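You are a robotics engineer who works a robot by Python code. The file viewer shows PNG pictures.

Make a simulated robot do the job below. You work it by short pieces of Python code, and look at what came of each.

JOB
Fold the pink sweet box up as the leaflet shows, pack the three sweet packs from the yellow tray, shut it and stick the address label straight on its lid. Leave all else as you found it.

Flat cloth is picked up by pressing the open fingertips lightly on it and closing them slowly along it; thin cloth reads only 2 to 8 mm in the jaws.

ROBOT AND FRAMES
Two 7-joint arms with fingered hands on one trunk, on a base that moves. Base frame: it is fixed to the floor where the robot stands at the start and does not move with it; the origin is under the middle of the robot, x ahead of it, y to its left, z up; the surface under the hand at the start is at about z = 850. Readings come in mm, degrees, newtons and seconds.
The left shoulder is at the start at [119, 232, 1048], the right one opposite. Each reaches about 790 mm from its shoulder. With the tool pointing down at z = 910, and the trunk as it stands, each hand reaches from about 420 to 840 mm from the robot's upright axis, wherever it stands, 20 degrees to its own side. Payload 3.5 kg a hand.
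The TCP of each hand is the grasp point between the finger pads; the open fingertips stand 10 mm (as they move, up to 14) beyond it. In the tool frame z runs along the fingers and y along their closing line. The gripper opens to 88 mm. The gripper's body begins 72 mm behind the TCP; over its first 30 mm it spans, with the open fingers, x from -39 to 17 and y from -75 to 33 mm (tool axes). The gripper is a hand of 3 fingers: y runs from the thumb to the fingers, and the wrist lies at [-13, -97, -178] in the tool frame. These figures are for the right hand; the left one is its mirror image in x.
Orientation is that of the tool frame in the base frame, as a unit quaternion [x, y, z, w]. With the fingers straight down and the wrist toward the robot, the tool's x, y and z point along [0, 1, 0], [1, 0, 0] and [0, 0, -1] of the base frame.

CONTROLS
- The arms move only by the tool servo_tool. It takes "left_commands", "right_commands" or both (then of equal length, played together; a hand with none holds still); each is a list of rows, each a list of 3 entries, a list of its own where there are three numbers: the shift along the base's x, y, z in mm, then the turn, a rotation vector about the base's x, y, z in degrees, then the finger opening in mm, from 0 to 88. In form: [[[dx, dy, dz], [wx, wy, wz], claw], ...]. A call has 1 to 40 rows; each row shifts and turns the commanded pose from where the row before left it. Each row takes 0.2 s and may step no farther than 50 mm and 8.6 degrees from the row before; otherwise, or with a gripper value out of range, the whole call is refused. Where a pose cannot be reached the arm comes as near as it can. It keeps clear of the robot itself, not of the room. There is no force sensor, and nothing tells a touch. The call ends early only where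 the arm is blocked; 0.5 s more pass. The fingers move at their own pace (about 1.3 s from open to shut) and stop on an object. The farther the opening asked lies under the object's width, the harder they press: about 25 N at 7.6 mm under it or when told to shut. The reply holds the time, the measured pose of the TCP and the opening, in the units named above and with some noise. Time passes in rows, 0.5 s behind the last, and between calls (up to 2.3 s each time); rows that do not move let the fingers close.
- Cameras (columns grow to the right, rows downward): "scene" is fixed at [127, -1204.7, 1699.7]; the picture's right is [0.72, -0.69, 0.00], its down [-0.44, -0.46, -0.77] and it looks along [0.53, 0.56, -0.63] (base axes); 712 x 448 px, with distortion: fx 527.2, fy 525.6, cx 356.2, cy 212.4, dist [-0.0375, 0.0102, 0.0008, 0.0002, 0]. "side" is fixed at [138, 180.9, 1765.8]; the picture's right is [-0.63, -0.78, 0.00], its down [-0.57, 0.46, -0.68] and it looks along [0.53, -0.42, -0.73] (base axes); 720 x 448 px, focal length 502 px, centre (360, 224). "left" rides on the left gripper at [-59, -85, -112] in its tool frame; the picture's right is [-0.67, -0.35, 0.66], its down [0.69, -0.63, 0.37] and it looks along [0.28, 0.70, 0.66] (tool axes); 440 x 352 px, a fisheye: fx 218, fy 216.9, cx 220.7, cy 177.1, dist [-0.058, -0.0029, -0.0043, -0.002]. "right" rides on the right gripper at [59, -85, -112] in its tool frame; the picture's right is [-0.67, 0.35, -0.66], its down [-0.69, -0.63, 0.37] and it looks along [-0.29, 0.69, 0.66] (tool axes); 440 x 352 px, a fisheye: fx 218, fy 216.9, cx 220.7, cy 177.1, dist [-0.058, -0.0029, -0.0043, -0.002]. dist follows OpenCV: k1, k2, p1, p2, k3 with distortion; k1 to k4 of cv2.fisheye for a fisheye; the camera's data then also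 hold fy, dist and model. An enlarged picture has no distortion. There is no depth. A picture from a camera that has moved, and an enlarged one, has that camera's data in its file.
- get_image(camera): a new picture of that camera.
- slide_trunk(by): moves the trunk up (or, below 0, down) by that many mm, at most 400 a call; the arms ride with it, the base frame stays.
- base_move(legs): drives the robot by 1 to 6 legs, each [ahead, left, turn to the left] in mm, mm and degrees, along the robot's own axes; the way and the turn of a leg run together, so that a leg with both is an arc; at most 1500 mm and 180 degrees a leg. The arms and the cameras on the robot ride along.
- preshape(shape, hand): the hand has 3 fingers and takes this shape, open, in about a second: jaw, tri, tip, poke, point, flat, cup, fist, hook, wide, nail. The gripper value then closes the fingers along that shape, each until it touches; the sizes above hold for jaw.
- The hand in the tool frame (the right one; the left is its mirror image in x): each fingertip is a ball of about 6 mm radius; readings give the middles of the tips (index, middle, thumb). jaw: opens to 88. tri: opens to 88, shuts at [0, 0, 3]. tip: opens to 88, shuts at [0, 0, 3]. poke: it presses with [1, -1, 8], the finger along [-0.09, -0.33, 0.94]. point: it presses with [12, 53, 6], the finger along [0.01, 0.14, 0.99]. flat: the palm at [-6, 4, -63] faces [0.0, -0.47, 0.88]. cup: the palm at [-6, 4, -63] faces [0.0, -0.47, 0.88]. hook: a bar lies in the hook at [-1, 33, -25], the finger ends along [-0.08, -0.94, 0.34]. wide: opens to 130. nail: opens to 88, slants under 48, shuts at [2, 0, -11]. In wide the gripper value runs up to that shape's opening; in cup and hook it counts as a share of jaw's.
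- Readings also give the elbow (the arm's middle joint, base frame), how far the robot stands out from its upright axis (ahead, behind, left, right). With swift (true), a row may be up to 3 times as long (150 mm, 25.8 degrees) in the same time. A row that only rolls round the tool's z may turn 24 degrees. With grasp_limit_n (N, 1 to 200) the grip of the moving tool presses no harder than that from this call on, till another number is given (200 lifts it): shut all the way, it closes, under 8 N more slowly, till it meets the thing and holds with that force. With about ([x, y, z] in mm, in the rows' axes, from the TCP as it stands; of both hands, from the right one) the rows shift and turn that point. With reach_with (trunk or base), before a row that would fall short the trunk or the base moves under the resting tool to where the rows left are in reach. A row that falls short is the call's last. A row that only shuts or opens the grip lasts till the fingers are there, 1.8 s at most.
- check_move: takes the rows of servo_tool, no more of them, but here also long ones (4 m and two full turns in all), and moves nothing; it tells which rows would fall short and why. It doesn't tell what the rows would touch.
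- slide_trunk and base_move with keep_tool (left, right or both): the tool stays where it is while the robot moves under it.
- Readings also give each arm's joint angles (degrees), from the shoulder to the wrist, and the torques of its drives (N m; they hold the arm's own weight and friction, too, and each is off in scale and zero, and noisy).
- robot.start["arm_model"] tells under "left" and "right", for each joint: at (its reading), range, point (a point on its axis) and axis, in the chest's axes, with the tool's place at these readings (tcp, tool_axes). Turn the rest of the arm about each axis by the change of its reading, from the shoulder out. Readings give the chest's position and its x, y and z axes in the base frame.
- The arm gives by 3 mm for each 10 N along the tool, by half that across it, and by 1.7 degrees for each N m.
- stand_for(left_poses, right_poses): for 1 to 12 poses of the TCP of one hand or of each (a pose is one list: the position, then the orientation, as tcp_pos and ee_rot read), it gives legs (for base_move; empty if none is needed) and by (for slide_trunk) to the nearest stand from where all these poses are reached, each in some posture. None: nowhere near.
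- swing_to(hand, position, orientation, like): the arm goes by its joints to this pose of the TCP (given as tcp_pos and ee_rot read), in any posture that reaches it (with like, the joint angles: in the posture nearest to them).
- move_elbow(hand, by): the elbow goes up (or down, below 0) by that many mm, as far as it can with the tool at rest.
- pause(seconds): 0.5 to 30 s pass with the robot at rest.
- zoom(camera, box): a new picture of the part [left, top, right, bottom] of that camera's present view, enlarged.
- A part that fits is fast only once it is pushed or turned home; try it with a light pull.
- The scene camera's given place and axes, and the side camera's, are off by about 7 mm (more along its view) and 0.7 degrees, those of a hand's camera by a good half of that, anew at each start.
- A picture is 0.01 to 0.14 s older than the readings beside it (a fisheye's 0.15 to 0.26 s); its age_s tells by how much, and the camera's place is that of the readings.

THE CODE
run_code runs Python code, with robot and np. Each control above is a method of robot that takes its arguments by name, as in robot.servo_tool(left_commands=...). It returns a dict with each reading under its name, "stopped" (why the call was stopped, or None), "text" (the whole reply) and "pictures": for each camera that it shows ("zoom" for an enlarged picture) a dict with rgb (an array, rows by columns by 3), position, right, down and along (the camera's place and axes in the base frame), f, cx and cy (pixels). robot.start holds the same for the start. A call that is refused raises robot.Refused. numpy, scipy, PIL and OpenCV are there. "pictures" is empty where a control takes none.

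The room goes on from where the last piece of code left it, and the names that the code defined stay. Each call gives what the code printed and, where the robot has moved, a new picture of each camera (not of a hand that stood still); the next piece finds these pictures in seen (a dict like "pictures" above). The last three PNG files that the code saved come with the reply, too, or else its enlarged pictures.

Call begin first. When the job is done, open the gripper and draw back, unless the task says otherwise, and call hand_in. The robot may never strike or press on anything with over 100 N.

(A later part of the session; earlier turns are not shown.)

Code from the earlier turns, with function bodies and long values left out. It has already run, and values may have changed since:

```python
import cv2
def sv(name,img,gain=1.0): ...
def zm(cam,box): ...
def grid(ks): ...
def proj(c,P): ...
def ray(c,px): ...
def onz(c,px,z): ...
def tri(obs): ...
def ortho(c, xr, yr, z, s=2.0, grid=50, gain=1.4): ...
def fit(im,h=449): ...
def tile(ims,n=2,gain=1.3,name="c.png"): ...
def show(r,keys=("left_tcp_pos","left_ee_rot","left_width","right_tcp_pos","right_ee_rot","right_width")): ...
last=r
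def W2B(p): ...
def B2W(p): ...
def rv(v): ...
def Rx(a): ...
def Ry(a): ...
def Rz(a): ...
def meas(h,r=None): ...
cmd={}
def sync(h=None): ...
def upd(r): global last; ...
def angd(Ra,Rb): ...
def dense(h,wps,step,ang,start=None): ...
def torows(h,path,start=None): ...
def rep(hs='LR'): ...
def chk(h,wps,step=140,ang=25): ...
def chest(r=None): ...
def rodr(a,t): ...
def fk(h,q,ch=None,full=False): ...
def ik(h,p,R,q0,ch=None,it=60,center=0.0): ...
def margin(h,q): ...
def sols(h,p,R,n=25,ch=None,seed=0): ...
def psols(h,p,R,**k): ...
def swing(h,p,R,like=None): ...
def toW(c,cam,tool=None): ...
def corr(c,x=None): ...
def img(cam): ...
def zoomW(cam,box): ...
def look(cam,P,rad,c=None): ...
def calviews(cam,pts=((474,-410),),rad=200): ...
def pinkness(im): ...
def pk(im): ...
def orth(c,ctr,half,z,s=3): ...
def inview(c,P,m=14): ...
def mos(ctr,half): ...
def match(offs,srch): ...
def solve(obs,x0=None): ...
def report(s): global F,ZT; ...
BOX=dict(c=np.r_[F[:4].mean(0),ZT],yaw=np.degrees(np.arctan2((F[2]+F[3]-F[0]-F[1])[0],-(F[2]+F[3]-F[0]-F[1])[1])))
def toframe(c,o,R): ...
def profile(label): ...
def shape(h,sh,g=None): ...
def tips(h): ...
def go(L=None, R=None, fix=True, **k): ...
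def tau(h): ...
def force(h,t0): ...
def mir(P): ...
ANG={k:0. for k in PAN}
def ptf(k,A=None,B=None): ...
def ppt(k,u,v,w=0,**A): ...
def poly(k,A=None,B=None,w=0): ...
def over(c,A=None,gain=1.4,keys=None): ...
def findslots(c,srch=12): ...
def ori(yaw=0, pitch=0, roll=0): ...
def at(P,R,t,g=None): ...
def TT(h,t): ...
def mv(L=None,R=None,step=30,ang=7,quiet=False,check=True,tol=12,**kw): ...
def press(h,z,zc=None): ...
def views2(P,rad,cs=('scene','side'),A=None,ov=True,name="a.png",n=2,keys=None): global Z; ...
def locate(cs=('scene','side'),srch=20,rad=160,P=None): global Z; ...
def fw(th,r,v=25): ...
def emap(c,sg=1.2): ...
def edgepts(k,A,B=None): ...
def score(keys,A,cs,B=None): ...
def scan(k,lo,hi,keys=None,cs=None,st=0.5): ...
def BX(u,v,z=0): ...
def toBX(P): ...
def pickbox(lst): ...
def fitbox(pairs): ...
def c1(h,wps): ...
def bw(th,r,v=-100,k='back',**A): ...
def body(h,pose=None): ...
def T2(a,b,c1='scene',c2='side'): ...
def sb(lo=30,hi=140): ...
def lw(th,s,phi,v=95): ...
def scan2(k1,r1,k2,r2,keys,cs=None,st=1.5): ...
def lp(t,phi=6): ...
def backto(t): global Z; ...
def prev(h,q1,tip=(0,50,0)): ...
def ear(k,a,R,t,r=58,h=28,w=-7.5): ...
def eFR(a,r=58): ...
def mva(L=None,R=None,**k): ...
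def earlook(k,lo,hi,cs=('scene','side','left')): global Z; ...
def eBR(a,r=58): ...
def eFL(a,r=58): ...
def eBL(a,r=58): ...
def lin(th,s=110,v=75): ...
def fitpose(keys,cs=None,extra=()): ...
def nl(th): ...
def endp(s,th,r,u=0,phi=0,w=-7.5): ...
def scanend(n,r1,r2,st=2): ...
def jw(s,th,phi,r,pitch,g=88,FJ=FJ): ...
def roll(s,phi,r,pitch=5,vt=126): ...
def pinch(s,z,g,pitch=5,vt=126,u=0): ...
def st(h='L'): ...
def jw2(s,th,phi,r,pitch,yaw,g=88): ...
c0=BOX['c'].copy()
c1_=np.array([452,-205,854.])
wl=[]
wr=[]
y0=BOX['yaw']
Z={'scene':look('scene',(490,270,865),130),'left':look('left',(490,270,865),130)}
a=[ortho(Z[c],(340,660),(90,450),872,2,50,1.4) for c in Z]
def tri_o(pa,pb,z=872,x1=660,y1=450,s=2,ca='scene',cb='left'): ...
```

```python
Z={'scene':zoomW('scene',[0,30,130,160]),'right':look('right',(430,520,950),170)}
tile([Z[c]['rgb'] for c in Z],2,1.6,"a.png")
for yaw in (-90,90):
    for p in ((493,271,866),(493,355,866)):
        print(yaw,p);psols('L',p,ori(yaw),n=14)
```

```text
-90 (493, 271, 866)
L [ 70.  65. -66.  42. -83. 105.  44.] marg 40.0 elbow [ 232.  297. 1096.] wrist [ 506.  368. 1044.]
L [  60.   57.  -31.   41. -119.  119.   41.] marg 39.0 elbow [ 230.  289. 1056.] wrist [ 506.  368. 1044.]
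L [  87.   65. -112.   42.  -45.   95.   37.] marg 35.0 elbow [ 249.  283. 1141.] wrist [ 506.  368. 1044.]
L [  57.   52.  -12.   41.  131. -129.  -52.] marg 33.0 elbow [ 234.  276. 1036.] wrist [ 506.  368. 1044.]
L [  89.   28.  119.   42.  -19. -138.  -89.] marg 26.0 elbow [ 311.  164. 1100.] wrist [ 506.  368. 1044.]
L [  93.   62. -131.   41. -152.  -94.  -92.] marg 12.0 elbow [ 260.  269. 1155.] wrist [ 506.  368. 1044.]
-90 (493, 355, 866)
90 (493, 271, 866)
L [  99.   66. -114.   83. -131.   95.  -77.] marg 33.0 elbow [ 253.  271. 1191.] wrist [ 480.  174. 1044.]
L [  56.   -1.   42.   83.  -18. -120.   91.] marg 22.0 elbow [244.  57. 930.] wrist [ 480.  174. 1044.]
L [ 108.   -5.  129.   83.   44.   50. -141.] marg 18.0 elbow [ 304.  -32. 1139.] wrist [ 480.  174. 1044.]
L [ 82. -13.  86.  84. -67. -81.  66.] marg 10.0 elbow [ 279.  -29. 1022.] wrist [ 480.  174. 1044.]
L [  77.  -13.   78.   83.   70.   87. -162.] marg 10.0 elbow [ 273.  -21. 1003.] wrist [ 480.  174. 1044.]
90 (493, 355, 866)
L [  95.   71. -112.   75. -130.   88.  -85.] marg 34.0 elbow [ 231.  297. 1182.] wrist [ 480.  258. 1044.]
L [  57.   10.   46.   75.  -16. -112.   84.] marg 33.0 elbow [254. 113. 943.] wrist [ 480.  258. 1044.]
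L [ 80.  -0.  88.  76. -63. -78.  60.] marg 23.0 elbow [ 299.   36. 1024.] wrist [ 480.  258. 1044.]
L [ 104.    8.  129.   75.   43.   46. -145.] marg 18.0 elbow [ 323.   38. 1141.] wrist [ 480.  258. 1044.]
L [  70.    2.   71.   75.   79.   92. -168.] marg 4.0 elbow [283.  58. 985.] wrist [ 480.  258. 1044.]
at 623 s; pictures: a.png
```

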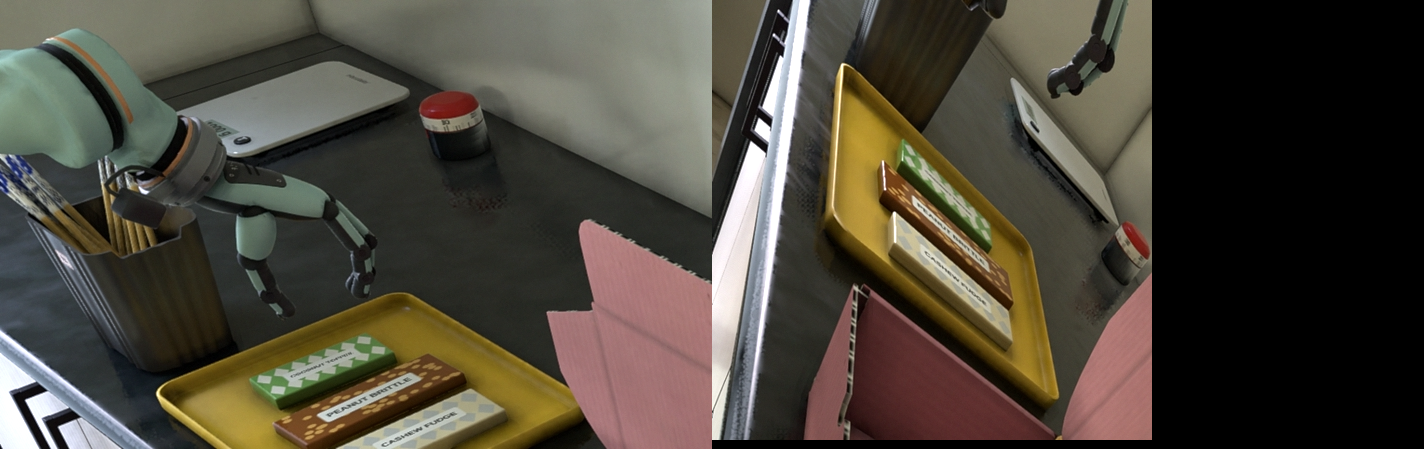

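```python
print(onz(Z['scene'],(150,372),852).round(0),onz(Z['scene'],(235,345),852).round(0))
q,e=ik('L',np.array([450,170,1100.]),ori(45),[105,66,-105,95,-125,80,-90]);print(q.round(0),e)
prev('L',q)
```

```text
[395. 497. 852.] [468. 486. 852.]
[ 135.   83. -112.  112. -130.  102. -116.] 0.0002568809537402581
[ 486.  121. 1043.] [ 136.  356. 1199.]
[ 556.   74. 1146.] [ 147.  348. 1210.]
[ 540.   -8. 1217.] [ 157.  340. 1225.]
[ 480.  -69. 1195.] [ 163.  330. 1242.]
[ 447.  -46. 1109.] [ 166.  321. 1261.]
[ 462.   66. 1056.] [ 164.  311. 1282.]
[ 485.  205. 1100.] [ 159.  301. 1303.]
at 623 s; pictures: none, as the robot has not moved
```

```python
go(L=[((440,190,1170),ori(0),64)],fix=False)
q,e=ik('L',np.array([460,230,1170.]),ori(50),[125,80,-110,105,-128,95,-110]);print(q.round(0),e)
prev('L',q)
swing('L',(460,230,1170),ori(50),like=q)
PK={'pea':(493.5,271,2.0,56),'cas':(494.7,188.8,0.5,55),'coc':(492.8,355.3,-2,53.5)}
u,v,a,wd=PK['pea']
go(L=[((u,v,960),ori(90+a),64),((u,v,890),None)])
print(last['left_elbow'],last['left_fingertips'])
views2((u,v,868),75,('scene','left'),ov=False)
```

```text
L pos [ 439.9  190.1 1171.7] err [-0.1  0.1  1.7] rerr [0.  0.2 0.2] w 62.6 q [93.1, 95.2, -50.9, 106.3, 121.8, -99.8, 68.2]
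[ 141.   85. -114.   99. -130.  109. -132.] 8.181183842374514e-06
[ 485.  190. 1175.] [ 123.  351. 1233.]
[ 573.  185. 1282.] [ 132.  345. 1242.]
[ 582.  117. 1381.] [ 139.  337. 1254.]
[ 544.   21. 1371.] [ 144.  329. 1267.]
[ 519.    3. 1258.] [ 146.  321. 1281.]
[ 515.  111. 1160.] [ 145.  313. 1297.]
[ 492.  268. 1170.] [ 140.  305. 1313.]
L pos [ 459.8  230.4 1170.5] err [-0.2  0.4  0.5] rerr [ 0.1 -0.  -0. ] w 63.0 q [139.5, 86.6, -110.6, 99.7, -132.4, 111.7, -133.3]
L pos [493.3 274.3 891.8] err [-0.2  3.3  1.8] rerr [0.  0.1 0.2] w 63.0 q [101.0, 68.2, -111.7, 84.8, -133.2, 100.6, -79.8]
[213.2, 302.0, 1202.5] [[-5.0, 38.3, 2.9], [9.6, 37.5, 3.1], [0.0, -39.4, 1.9]]
at 632 s; pictures: scene, left, side, a.png
```

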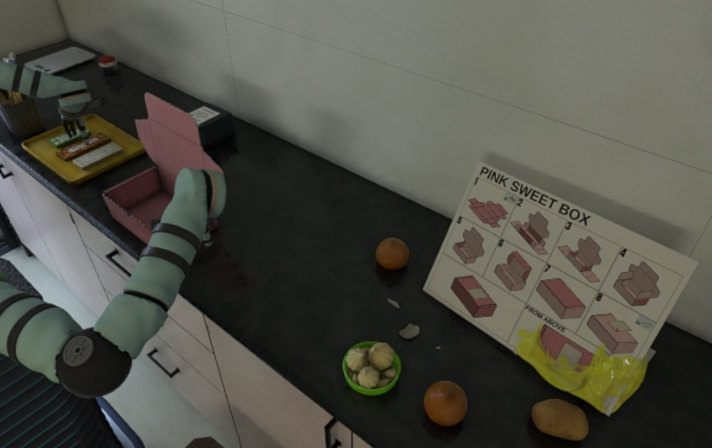

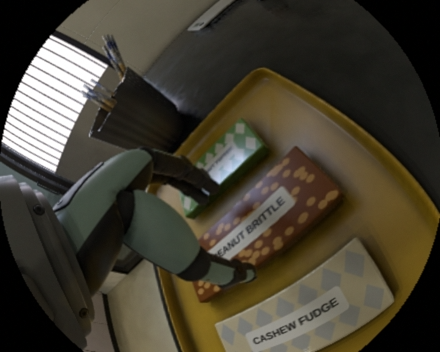

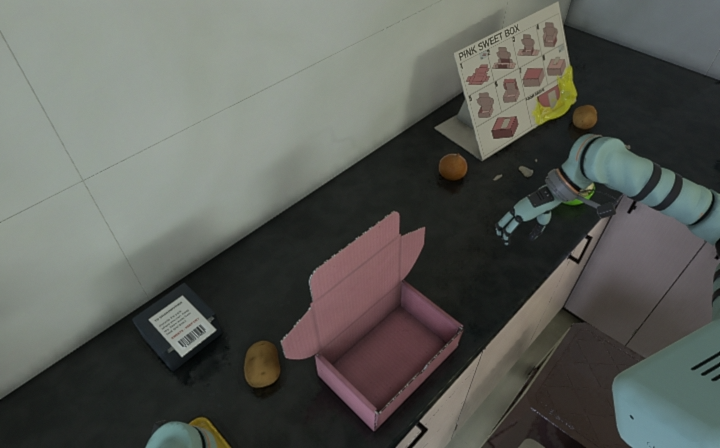

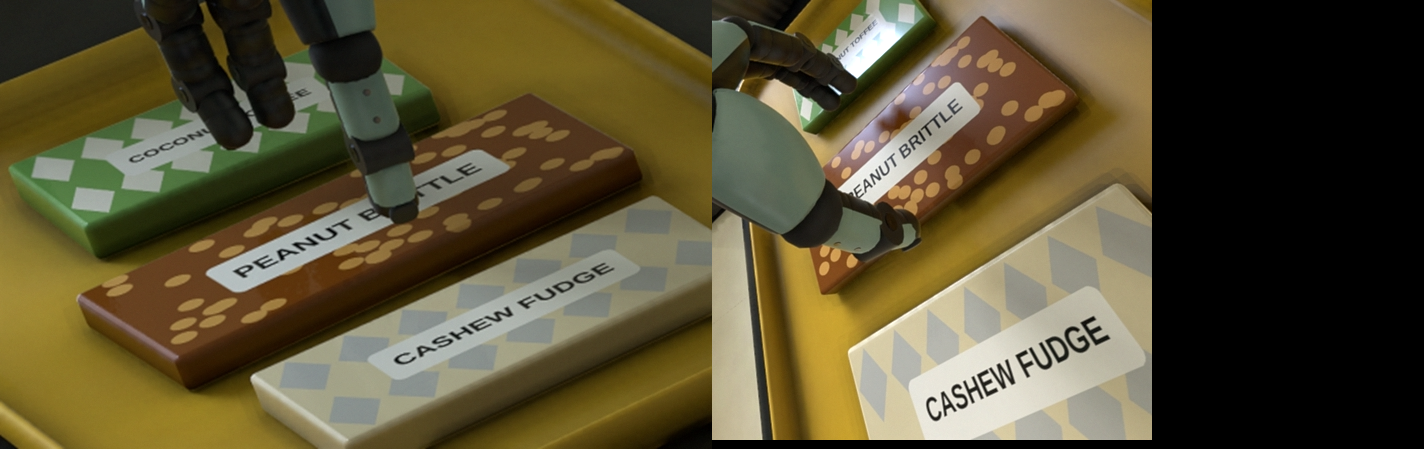

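```python
cs=[onz(Z['left'],p,869.3) for p in ((269,17),(365,95),(109,284))];print(np.round(cs,1),(cs[0]+cs[2])/2)
def fine(h,p,R=None,g=None,tol=0.9,n=3):
    R=cmd[h][1] if R is None else R;p=np.array(p,float)
    for i in range(n):
        if np.linalg.norm(meas(h)[0]-p)<tol and angd(meas(h)[1],R)<0.5 and i>0: break
        sync(h);mv(**{h:[(p,R,g,2)]},quiet=True,step=12)
    rep(h)
def pick(k,ctr=None):
    u,v,a,wd=PK[k]
    if ctr is not None: u,v=ctr[:2]
    fine('L',(u,v,880),ori(90+a),wd+12)
    fine('L',(u,v,866.5),ori(90+a),n=2)
    mv(L=[(None,None,0,1)],grasp_limit_n=10);upd(robot.pause(seconds=0.7));print(last['left_fingertips'],last['left_width'])
    mva(L=[((u,v,880),ori(90+a)),((u,v,930),None)],step=10)
    print(last['left_width'])
pick('pea',(cs[0]+cs[2])/2)
views2(cmd['L'][0],100,('scene','left'),ov=False)
```

```text
[[567.1 302.3 869.3]
 [570.8 246.2 869.3]
 [425.6 244.6 869.3]] [496.33270948 273.47100162 869.3       ]
L pos [496.1 272.2 880.2] err [-0.3 -1.3  0.2] rerr [ 0.2 -0.4  0.1] w 67.1 q [99.3, 67.2, -111.2, 84.0, -133.5, 99.1, -78.1]
L pos [496.  273.8 865.4] err [-0.3  0.3 -1.1] rerr [-0.1  0.  -0.2] w 67.1 q [97.5, 66.3, -110.9, 82.7, -133.3, 97.7, -77.6]
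L pos [496.1 273.6 865.3] err [-0.2  0.1 -1.2] rerr [-0.1  0.  -0.2] w 53.3 q [97.5, 66.3, -110.9, 82.7, -133.3, 97.7, -77.6]
[[-5.3, 31.5, 3.5], [8.8, 32.4, 4.2], [-0.4, -33.3, 2.9]] 53.0
L pos [496.3 273.6 930.3] err [-0.   0.1  0.3] rerr [-0.1  0.1  0.4] w 53.0 q [106.2, 69.7, -112.7, 85.2, -132.4, 104.4, -84.1]
53.0
at 639 s; pictures: scene, left, side, a.png
```

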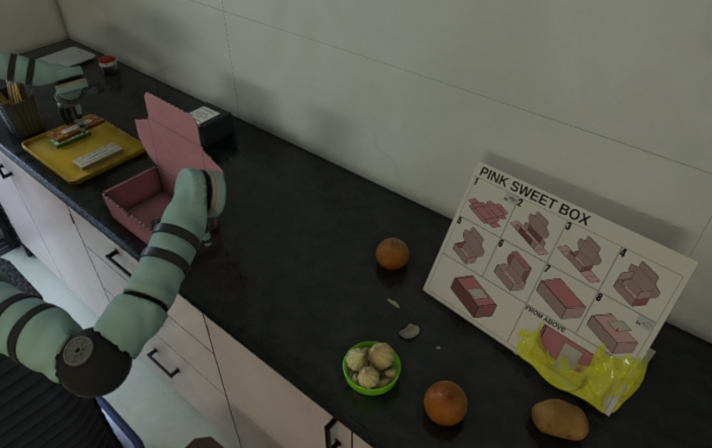

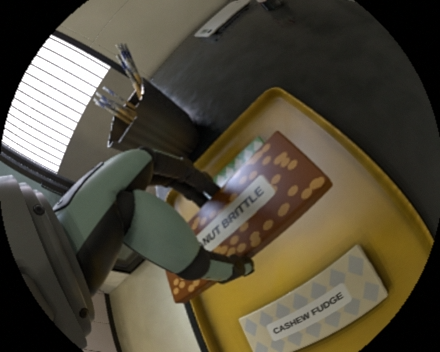

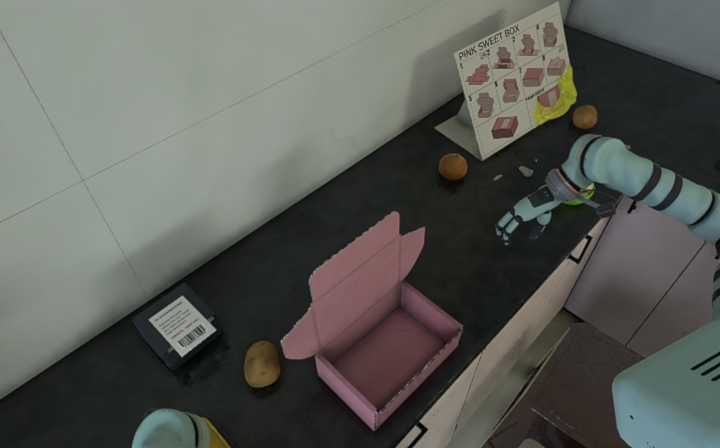

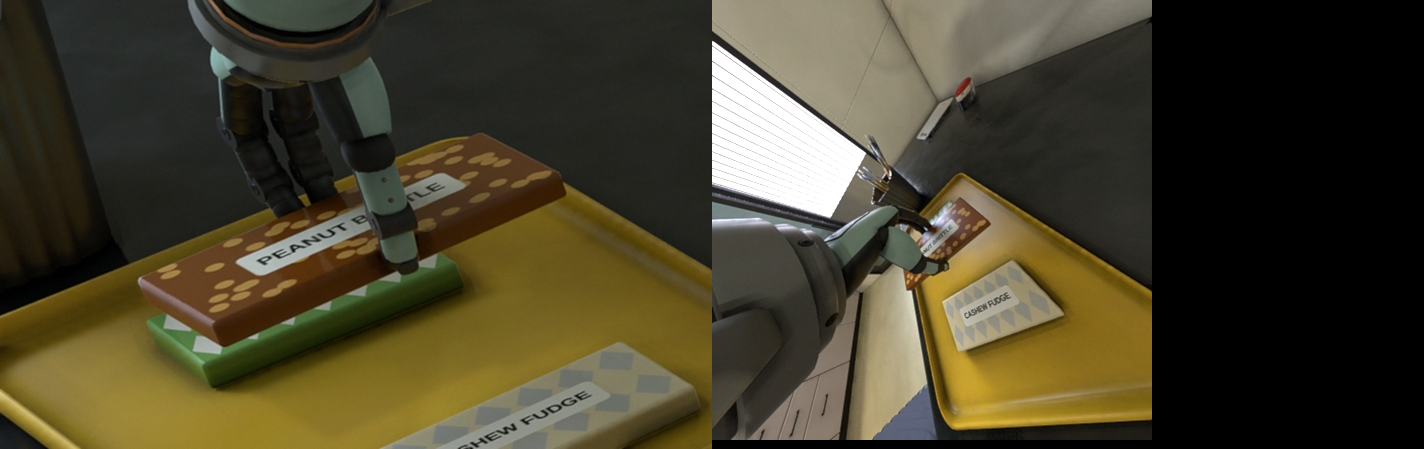

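```python
def place(zrel,wd):
    mva(L=[((450,200,1000),ori(60)),((430,90,1000),ori(y0)),(BX(-10,0,135),None),(BX(8,0,120),None)],step=35,quiet=True)
    fine('L',BX(8,0,zrel+14),ori(y0),n=2)
    mva(L=[(BX(8,0,zrel),ori(y0))],step=5)
    mv(L=[(None,None,wd+14,1)],quiet=True)
    mva(L=[(BX(8,0,zrel+25),None),(BX(0,0,125),None)],step=20,quiet=True)
place(8.5,56)
views2(BX(0,0,20),120,('side','left'),ov=False)
```

```text
L pos [ 460.7 -201.5  878.3] err [1.1 0.4 0.8] rerr [-0.1 -0.1  0. ] w 52.8 q [110.6, 25.1, -103.8, 95.7, -142.3, 77.0, -94.0]
L pos [ 457.4 -203.6  865. ] err [-2.2 -1.8  1.5] rerr [-0.1 -0.1  0. ] w 52.8 q [109.3, 24.1, -104.6, 95.1, -143.7, 76.5, -92.7]
at 652 s; pictures: scene, left, side, a.png
```

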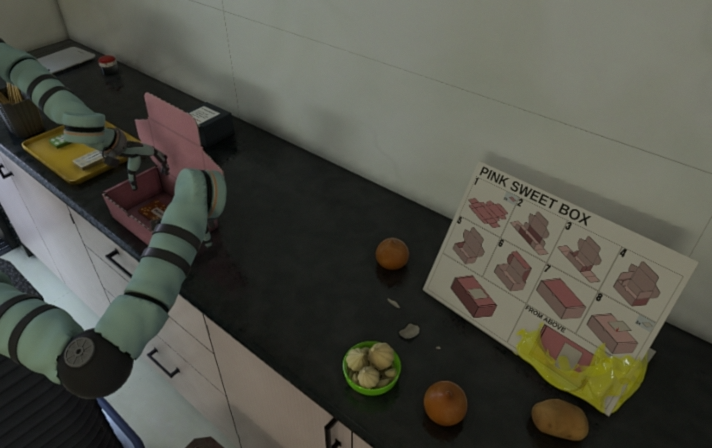

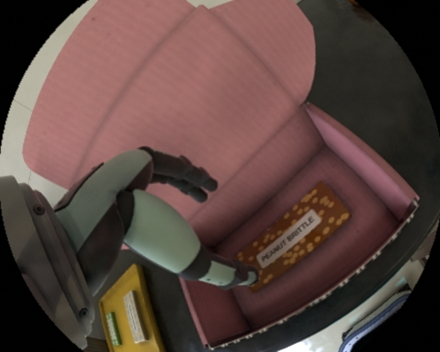

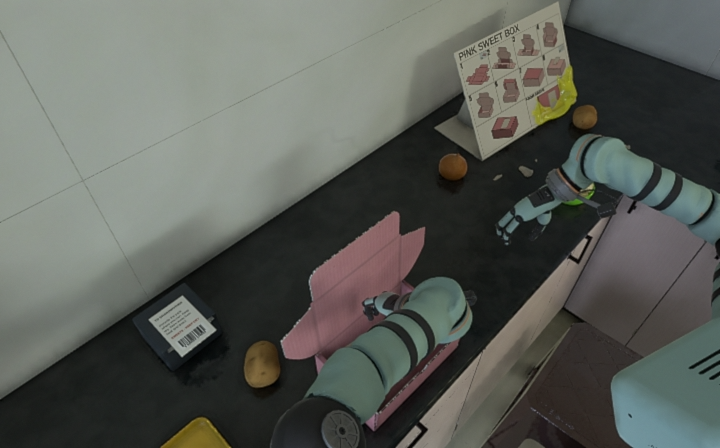

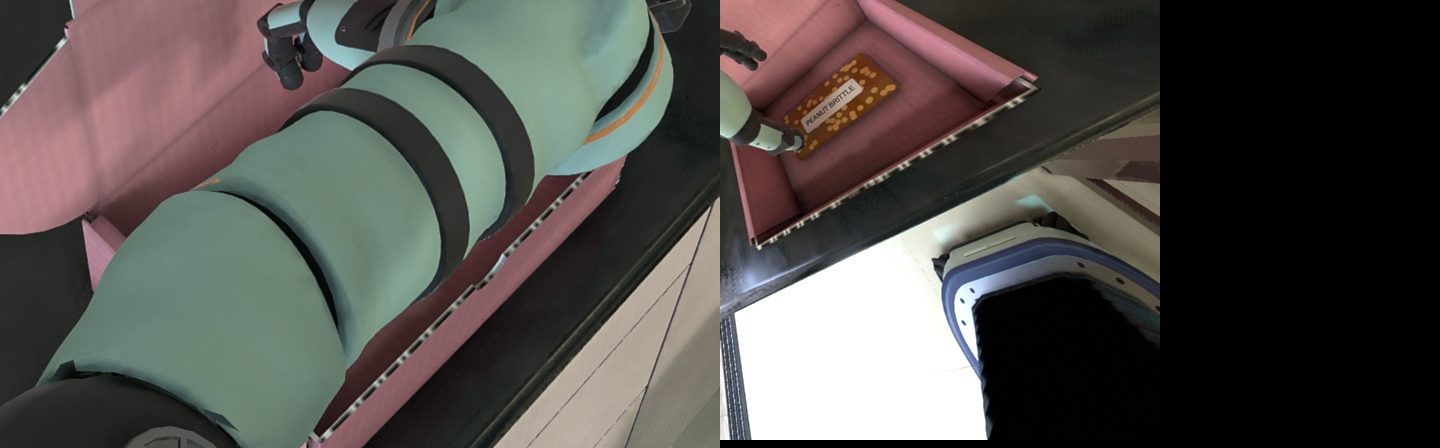

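```python
rep()
print(PK, BOX, ANG, y0)
ims=[img(c)['rgb'] for c in ('scene','side','left','right')]
tile(ims,2)
```

```text
L pos [ 451.  -200.   982.7] err [-0.6  1.8  2.7] rerr [0. 0. 0.] w 69.5 q [121.8, 31.8, -98.8, 100.2, -130.8, 81.3, -102.3]
R pos [ 392.2 -503.8 1024.5] err [ 0.2  1.2 -0.5] rerr [0.1 0.3 0.2] w 40.0 q [26.3, 85.7, 1.8, 107.0, 136.2, -86.6, -4.5]
{'pea': (493.5, 271, 2.0, 56), 'cas': (494.7, 188.8, 0.5, 55), 'coc': (492.8, 355.3, -2, 53.5)} {'c': array([ 451.5886956, -201.8061624,  854.       ]), 'yaw': np.float64(-0.34926815900957436)} {'floor': 0.0, 'front': 87.46040007257294, 'back': 87.0522542160992, 'lid': 0, 'tuck': 0.0, 'eBL': 90, 'eFL': 90, 'outL': 90, 'topL': 90, 'inL': 90, 'flL': 0.0, 'eBR': 90, 'eFR': 90, 'outR': 90, 'topR': 90, 'inR': 90, 'flR': 0.0} -0.34926815900957436
at 652 s; pictures: c.png
```

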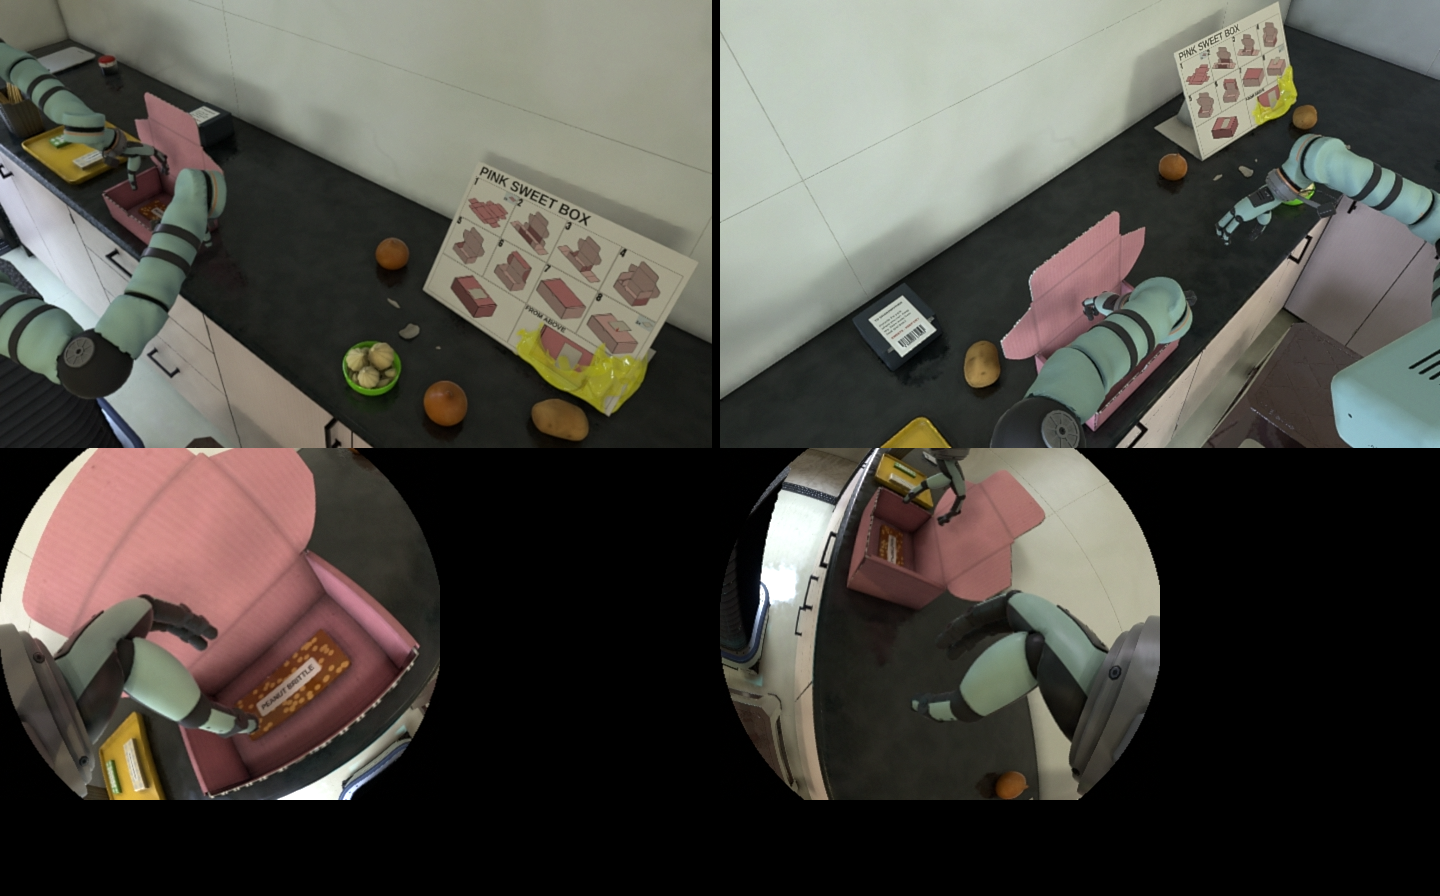

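```python
u,v,a,wd=PK['cas']
mva(L=[(BX(-10,0,135),None),((430,90,1000),ori(y0)),((450,200,1000),ori(60)),((u,v,960),ori(90+a),wd+12)],step=35)
fine('L',(u,v,930),ori(90+a),n=2)
upd(robot.pause(seconds=0.5))
c=img('left')
import inspect
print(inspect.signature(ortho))
cz=look('left',(u,v,869),110)
o=ortho(cz,(u-90,u+90),(v-60,v+60),869.5,4,20)
sv(o,'a.png')
```

```text
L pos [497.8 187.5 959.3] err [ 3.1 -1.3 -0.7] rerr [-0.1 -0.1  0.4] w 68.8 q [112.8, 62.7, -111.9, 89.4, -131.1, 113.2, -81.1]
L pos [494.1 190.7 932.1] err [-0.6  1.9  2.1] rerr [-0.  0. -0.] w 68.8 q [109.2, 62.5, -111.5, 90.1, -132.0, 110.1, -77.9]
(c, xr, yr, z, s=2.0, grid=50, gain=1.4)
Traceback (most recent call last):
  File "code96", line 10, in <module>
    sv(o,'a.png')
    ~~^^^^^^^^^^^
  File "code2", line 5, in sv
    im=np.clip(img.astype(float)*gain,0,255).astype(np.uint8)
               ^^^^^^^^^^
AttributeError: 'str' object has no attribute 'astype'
at 660 s; pictures: scene, left, side, 1057_zoom.png
```

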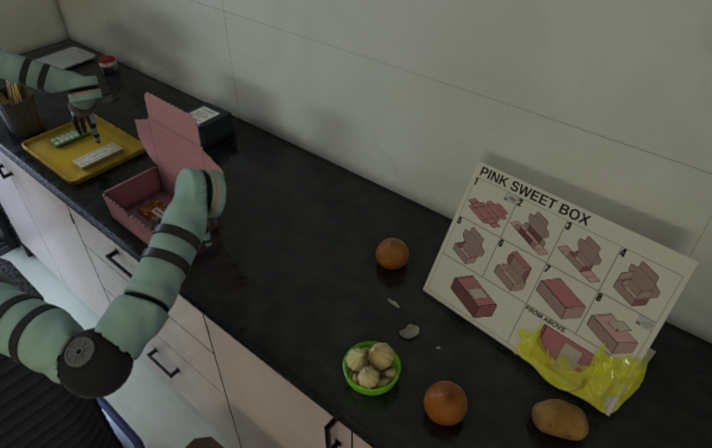

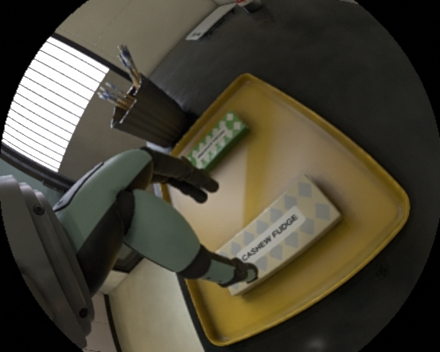

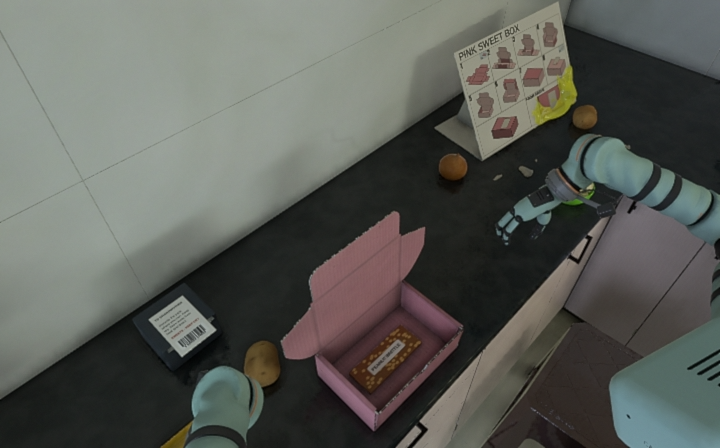

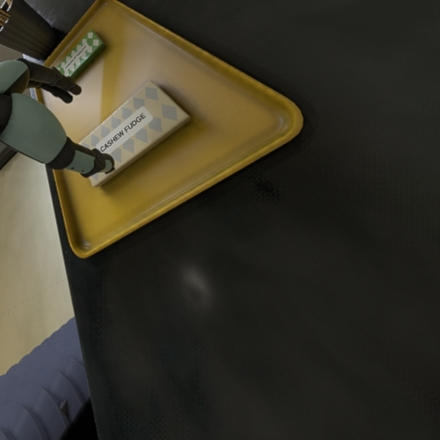

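```python
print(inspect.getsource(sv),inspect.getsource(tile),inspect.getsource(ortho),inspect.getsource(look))
o=ortho(c,(u-90,u+90),(v-60,v+60),869.5,4,20)
tile([o],1,1,'a.png')
```

```text
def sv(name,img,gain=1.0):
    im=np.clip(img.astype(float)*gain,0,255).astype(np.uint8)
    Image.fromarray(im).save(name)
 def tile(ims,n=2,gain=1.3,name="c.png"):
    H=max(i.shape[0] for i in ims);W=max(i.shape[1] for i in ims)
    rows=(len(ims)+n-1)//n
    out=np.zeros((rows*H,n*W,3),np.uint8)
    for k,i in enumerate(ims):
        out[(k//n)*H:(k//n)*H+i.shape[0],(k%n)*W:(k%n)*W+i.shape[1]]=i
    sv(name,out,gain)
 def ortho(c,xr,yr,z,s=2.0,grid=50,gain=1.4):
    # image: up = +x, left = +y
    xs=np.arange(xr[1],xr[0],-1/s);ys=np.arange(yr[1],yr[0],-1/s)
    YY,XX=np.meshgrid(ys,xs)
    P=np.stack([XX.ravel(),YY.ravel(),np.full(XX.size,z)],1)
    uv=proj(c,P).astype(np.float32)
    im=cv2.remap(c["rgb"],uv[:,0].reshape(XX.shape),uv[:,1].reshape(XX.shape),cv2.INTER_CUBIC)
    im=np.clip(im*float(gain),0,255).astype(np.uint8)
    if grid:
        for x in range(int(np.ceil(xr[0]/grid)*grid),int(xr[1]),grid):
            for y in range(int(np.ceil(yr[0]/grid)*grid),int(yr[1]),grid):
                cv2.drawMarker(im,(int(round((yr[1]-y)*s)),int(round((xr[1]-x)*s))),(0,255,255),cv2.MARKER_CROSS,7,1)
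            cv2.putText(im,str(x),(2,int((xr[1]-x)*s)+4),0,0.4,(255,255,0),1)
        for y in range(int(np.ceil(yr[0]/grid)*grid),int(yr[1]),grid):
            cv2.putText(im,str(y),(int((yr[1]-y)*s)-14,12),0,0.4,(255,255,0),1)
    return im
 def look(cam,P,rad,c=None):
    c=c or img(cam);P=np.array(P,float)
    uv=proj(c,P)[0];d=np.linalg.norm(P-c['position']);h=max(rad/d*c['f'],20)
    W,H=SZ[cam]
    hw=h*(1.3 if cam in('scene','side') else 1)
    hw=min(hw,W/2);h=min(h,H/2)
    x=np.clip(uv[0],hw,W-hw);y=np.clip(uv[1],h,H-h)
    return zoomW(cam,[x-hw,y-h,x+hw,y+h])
at 660 s; pictures: a.png
```

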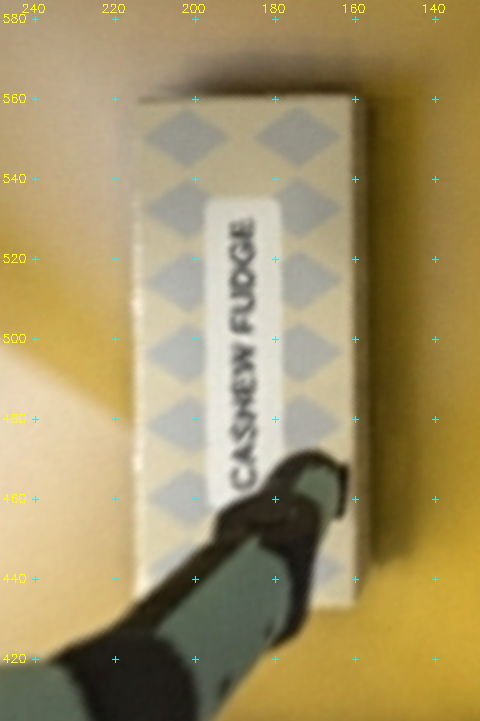

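```python
pick('cas',(496,188))
```

```text
L pos [495.5 186.5 879. ] err [-0.5 -1.5 -1. ] rerr [ 0.  -0.  -0.1] w 68.8 q [102.6, 59.3, -110.8, 88.3, -133.1, 105.5, -72.3]
L pos [495.3 188.1 866.6] err [-0.7  0.1  0.1] rerr [-0.2 -0.2  0.3] w 68.8 q [101.0, 58.8, -110.3, 87.4, -133.1, 104.3, -71.1]
L pos [495.2 188.3 866.8] err [-0.8  0.3  0.3] rerr [-0.2 -0.3  0.3] w 56.0 q [101.0, 58.8, -110.3, 87.5, -133.1, 104.3, -71.1]
[[-5.1, 31.1, 4.0], [8.4, 32.0, 2.2], [-0.4, -33.3, 2.8]] 52.4
L pos [494.8 185.6 927.7] err [-1.2 -2.4 -2.3] rerr [ 0.1  0.1 -0. ] w 52.4 q [109.4, 61.6, -112.2, 89.8, -131.4, 109.8, -77.4]
52.4
at 667 s; pictures: scene, left, side
```

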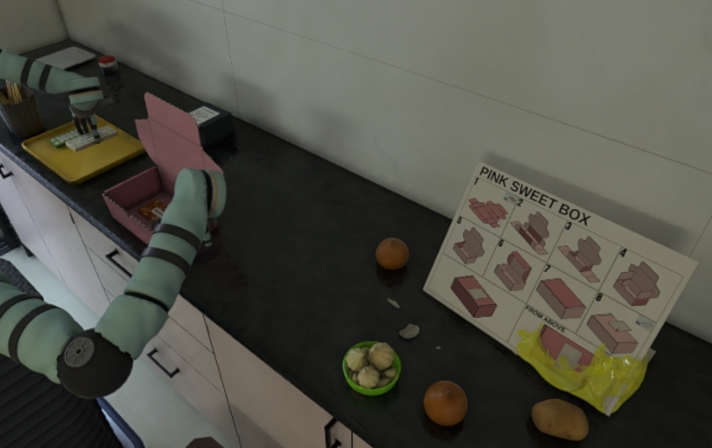

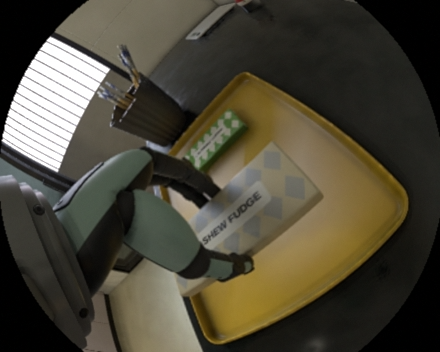

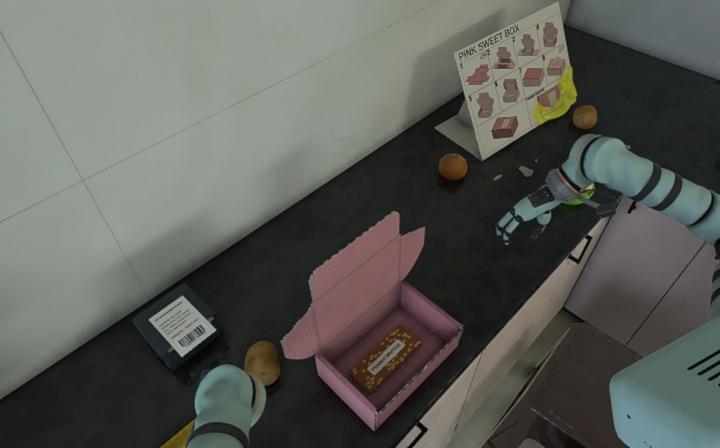

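```python
place(21,55)
upd(robot.pause(seconds=0.5))
views2(BX(0,0,30),170,cs=('left','right'),ov=False)
```

```text
L pos [ 459.9 -202.7  890.9] err [ 0.3 -0.8  0.9] rerr [-0.2  0.1  0. ] w 52.3 q [112.5, 26.1, -103.6, 96.7, -140.4, 76.6, -94.3]
L pos [ 460.7 -201.5  877.9] err [1.1 0.4 1.9] rerr [-0.4 -0.2 -0.1] w 52.3 q [111.1, 25.5, -104.4, 95.9, -141.8, 75.7, -93.2]
at 679 s; pictures: scene, left, side, a.png
```

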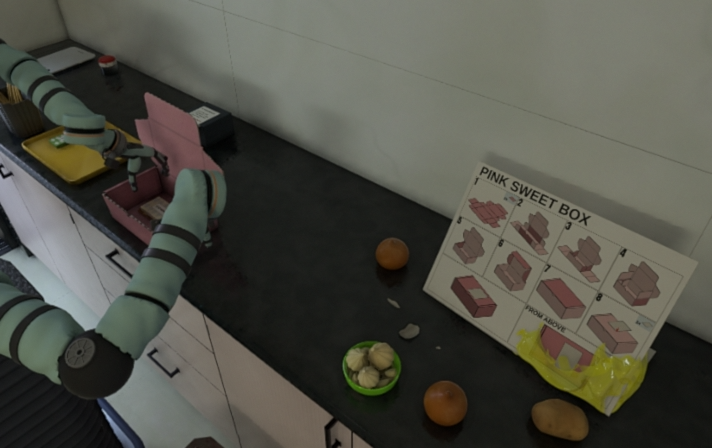

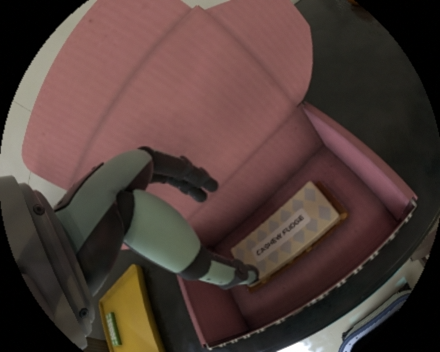

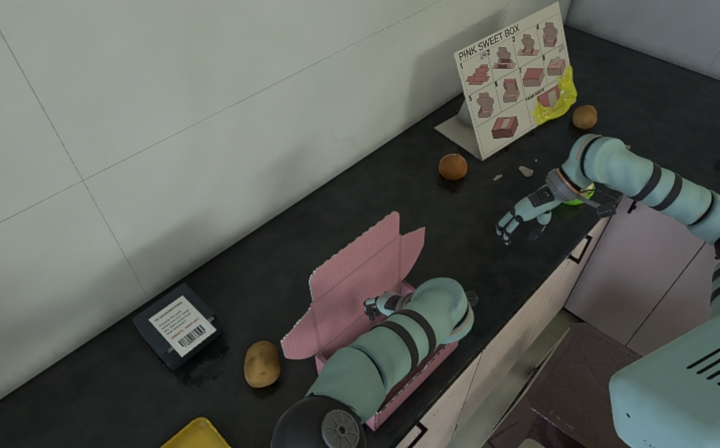

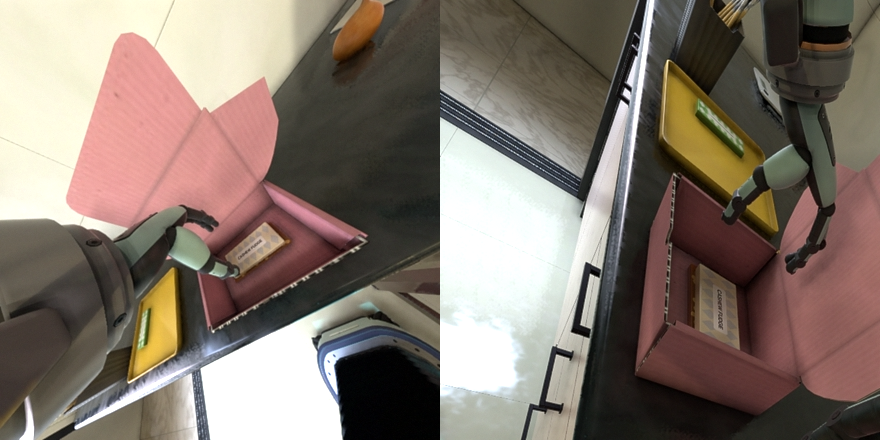

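```python
u,v,a,wd=PK['coc']
mva(L=[(BX(-10,0,135),None),((430,90,1000),ori(y0)),((450,200,1000),ori(60)),((u,v-60,960),ori(90+a),wd+12),((u,v,940),None)],step=35)
fine('L',(u,v,920),ori(90+a),n=2)
upd(robot.pause(seconds=0.5))
c=img('left')
o=ortho(c,(u-90,u+90),(v-60,v+60),869.5,4,20)
tile([o],1,1,'a.png')
```

```text
L pos [493.8 356.7 937.9] err [ 1.   1.4 -2.1] rerr [-0.  -0.1 -0.1] w 66.8 q [103.8, 77.4, -112.7, 80.2, -132.2, 94.9, -93.9]
L pos [493.9 355.  920.8] err [ 1.1 -0.3  0.8] rerr [-0.  -0.1 -0.1] w 66.8 q [101.8, 76.6, -112.4, 80.4, -132.3, 93.4, -91.7]
at 687 s; pictures: scene, left, side, a.png
```

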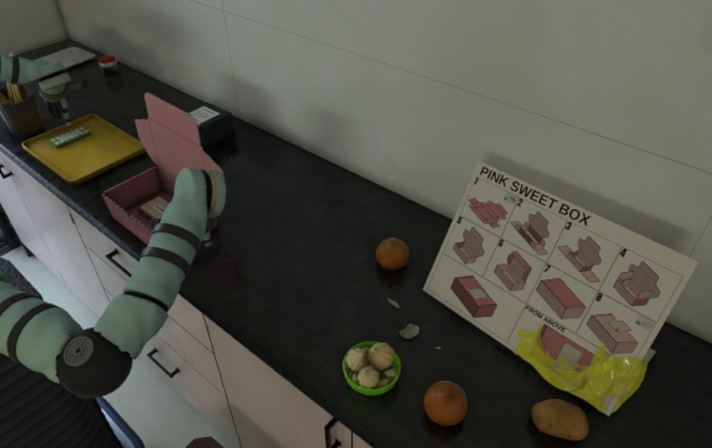

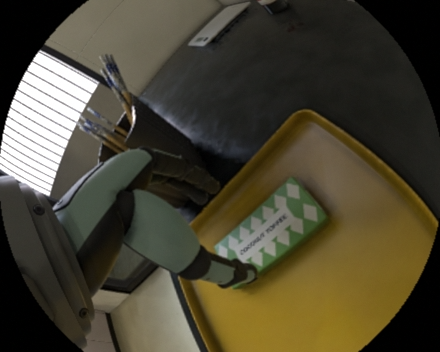

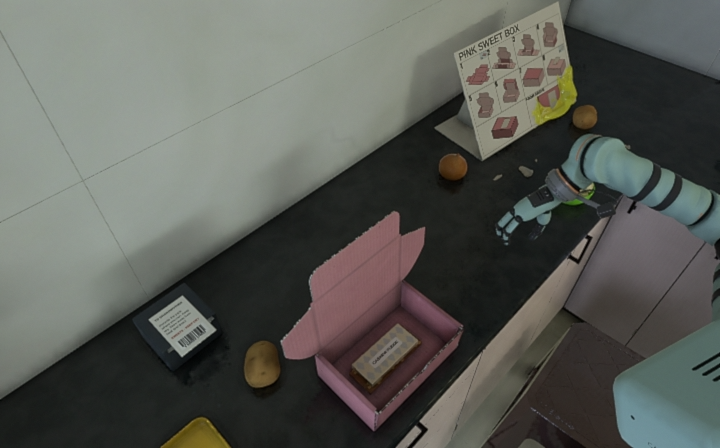

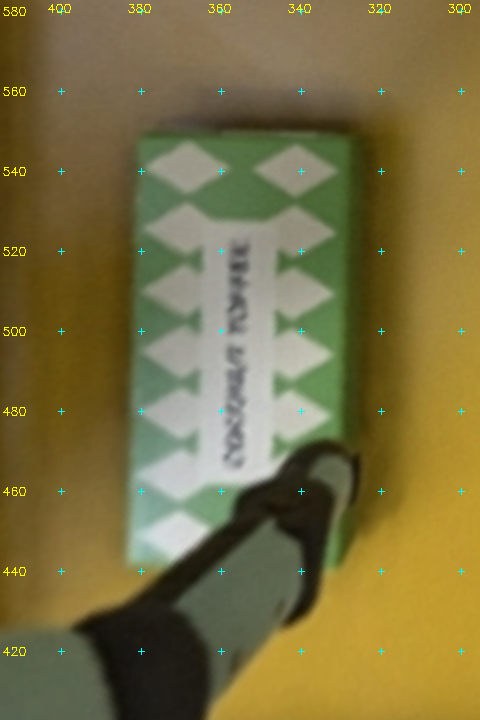

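```python
print({k:v for k,v in last.items() if 'elbow' in k})
print(B2W(last['left_elbow']) if 'left_elbow' in last else None)
pick('coc',(495,355.5))
```

```text
{'left_elbow': [178.0, 326.6, 1213.5], 'right_elbow': [157.2, -673.1, 1110.2]}
[ 212.76427607  305.09494068 1213.5       ]
L pos [495.4 355.  880. ] err [ 0.4 -0.5  0. ] rerr [0.  0.  0.1] w 66.8 q [96.1, 73.8, -111.4, 78.2, -132.0, 88.9, -87.3]
L pos [494.2 355.  867.1] err [-0.8 -0.5  0.6] rerr [0.  0.  0.1] w 66.8 q [94.4, 72.8, -111.1, 77.3, -132.0, 87.6, -86.0]
L pos [494.3 355.1 866.8] err [-0.7 -0.4  0.3] rerr [0.  0.  0.1] w 48.7 q [94.4, 72.8, -111.1, 77.3, -132.0, 87.6, -86.0]
[[-5.2, 30.4, 2.5], [9.6, 30.7, 3.2], [0.5, -31.4, 2.4]] 48.2
L pos [493.9 355.  930.8] err [-1.1 -0.5  0.8] rerr [0.  0.  0.1] w 48.2 q [102.8, 76.8, -112.4, 80.0, -132.2, 94.5, -93.0]
48.2
at 695 s; pictures: scene, left, side
```

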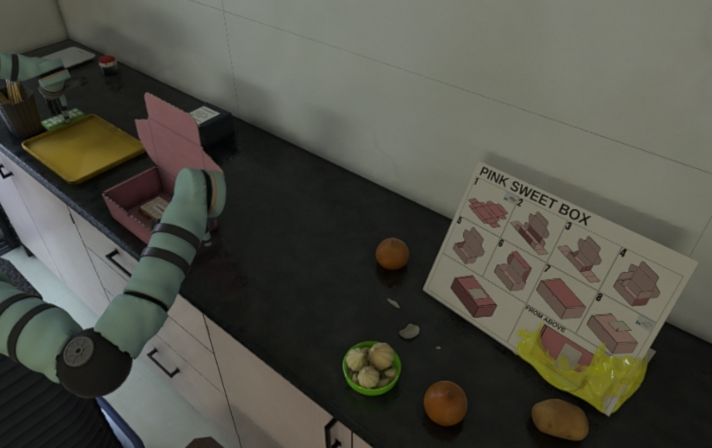

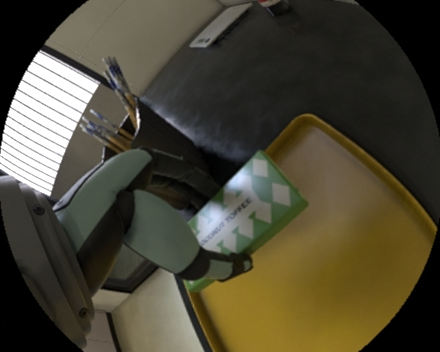

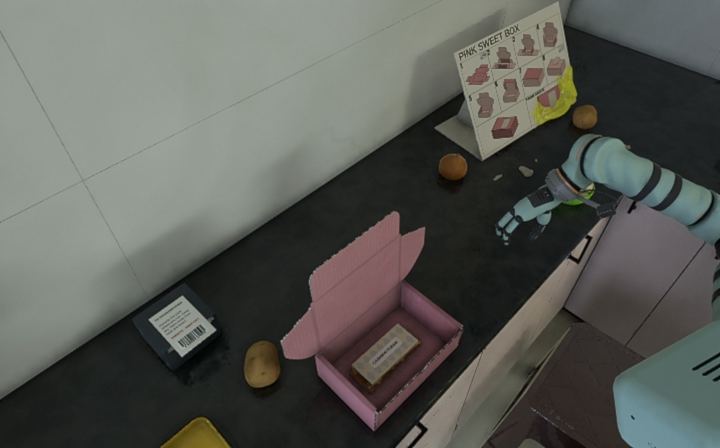

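```python
mva(L=[((490,280,975),ori(85))],step=35,quiet=True)
place(33.3,53.5)
upd(robot.pause(seconds=0.5))
views2(BX(0,0,30),120,cs=('left','right'),ov=False)
```

```text
L pos [ 459.7 -201.7  900.2] err [ 0.2  0.2 -2.1] rerr [0.2 0.2 0.2] w 48.0 q [113.6, 26.7, -102.8, 96.9, -139.2, 77.8, -95.9]
L pos [ 461.4 -201.6  888.7] err [1.8 0.2 0.4] rerr [-0.2 -0.3  0.2] w 48.0 q [112.4, 26.0, -103.4, 96.4, -140.7, 77.0, -94.5]
at 708 s; pictures: scene, left, side, a.png
```

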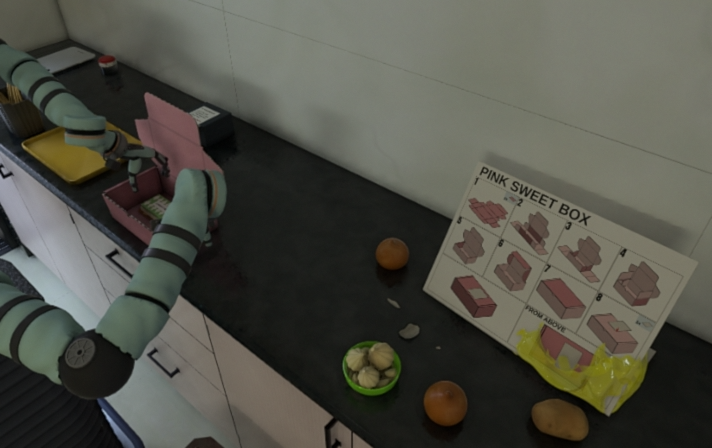

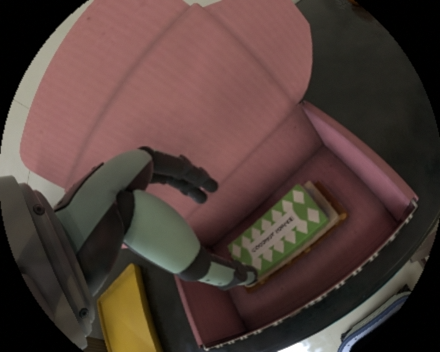

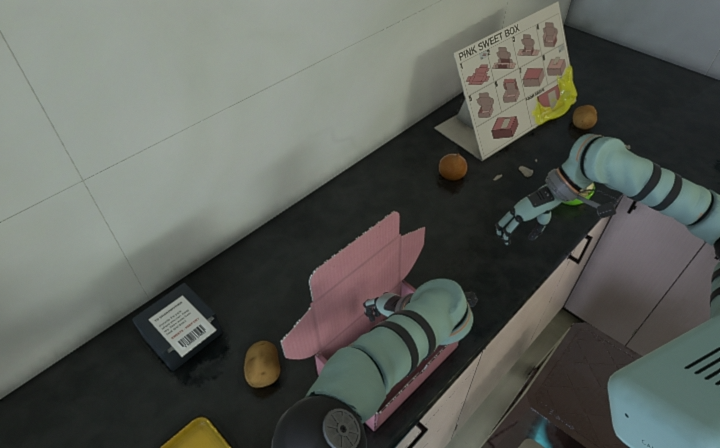

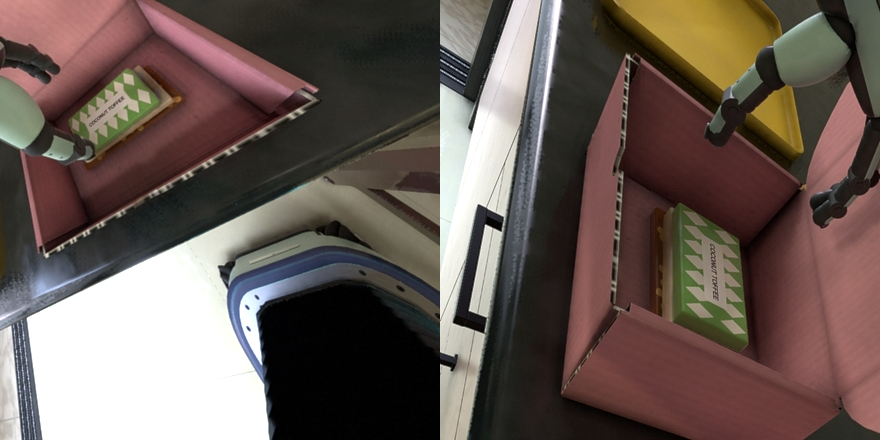

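```python
mva(L=[(BX(-15,0,140),None),((430,60,1020),ori(y0)),((430,150,1050),ori(0))],step=35)
views2(BX(40,0,140),200,cs=('side','right'))
```

```text
L pos [ 431.9  148.4 1048.5] err [ 1.9 -1.6 -1.5] rerr [ 0.2 -0.4 -0.3] w 66.5 q [123.8, 97.6, -106.0, 123.5, -119.6, 68.4, -142.8]
at 712 s; pictures: scene, left, side, a.png
```

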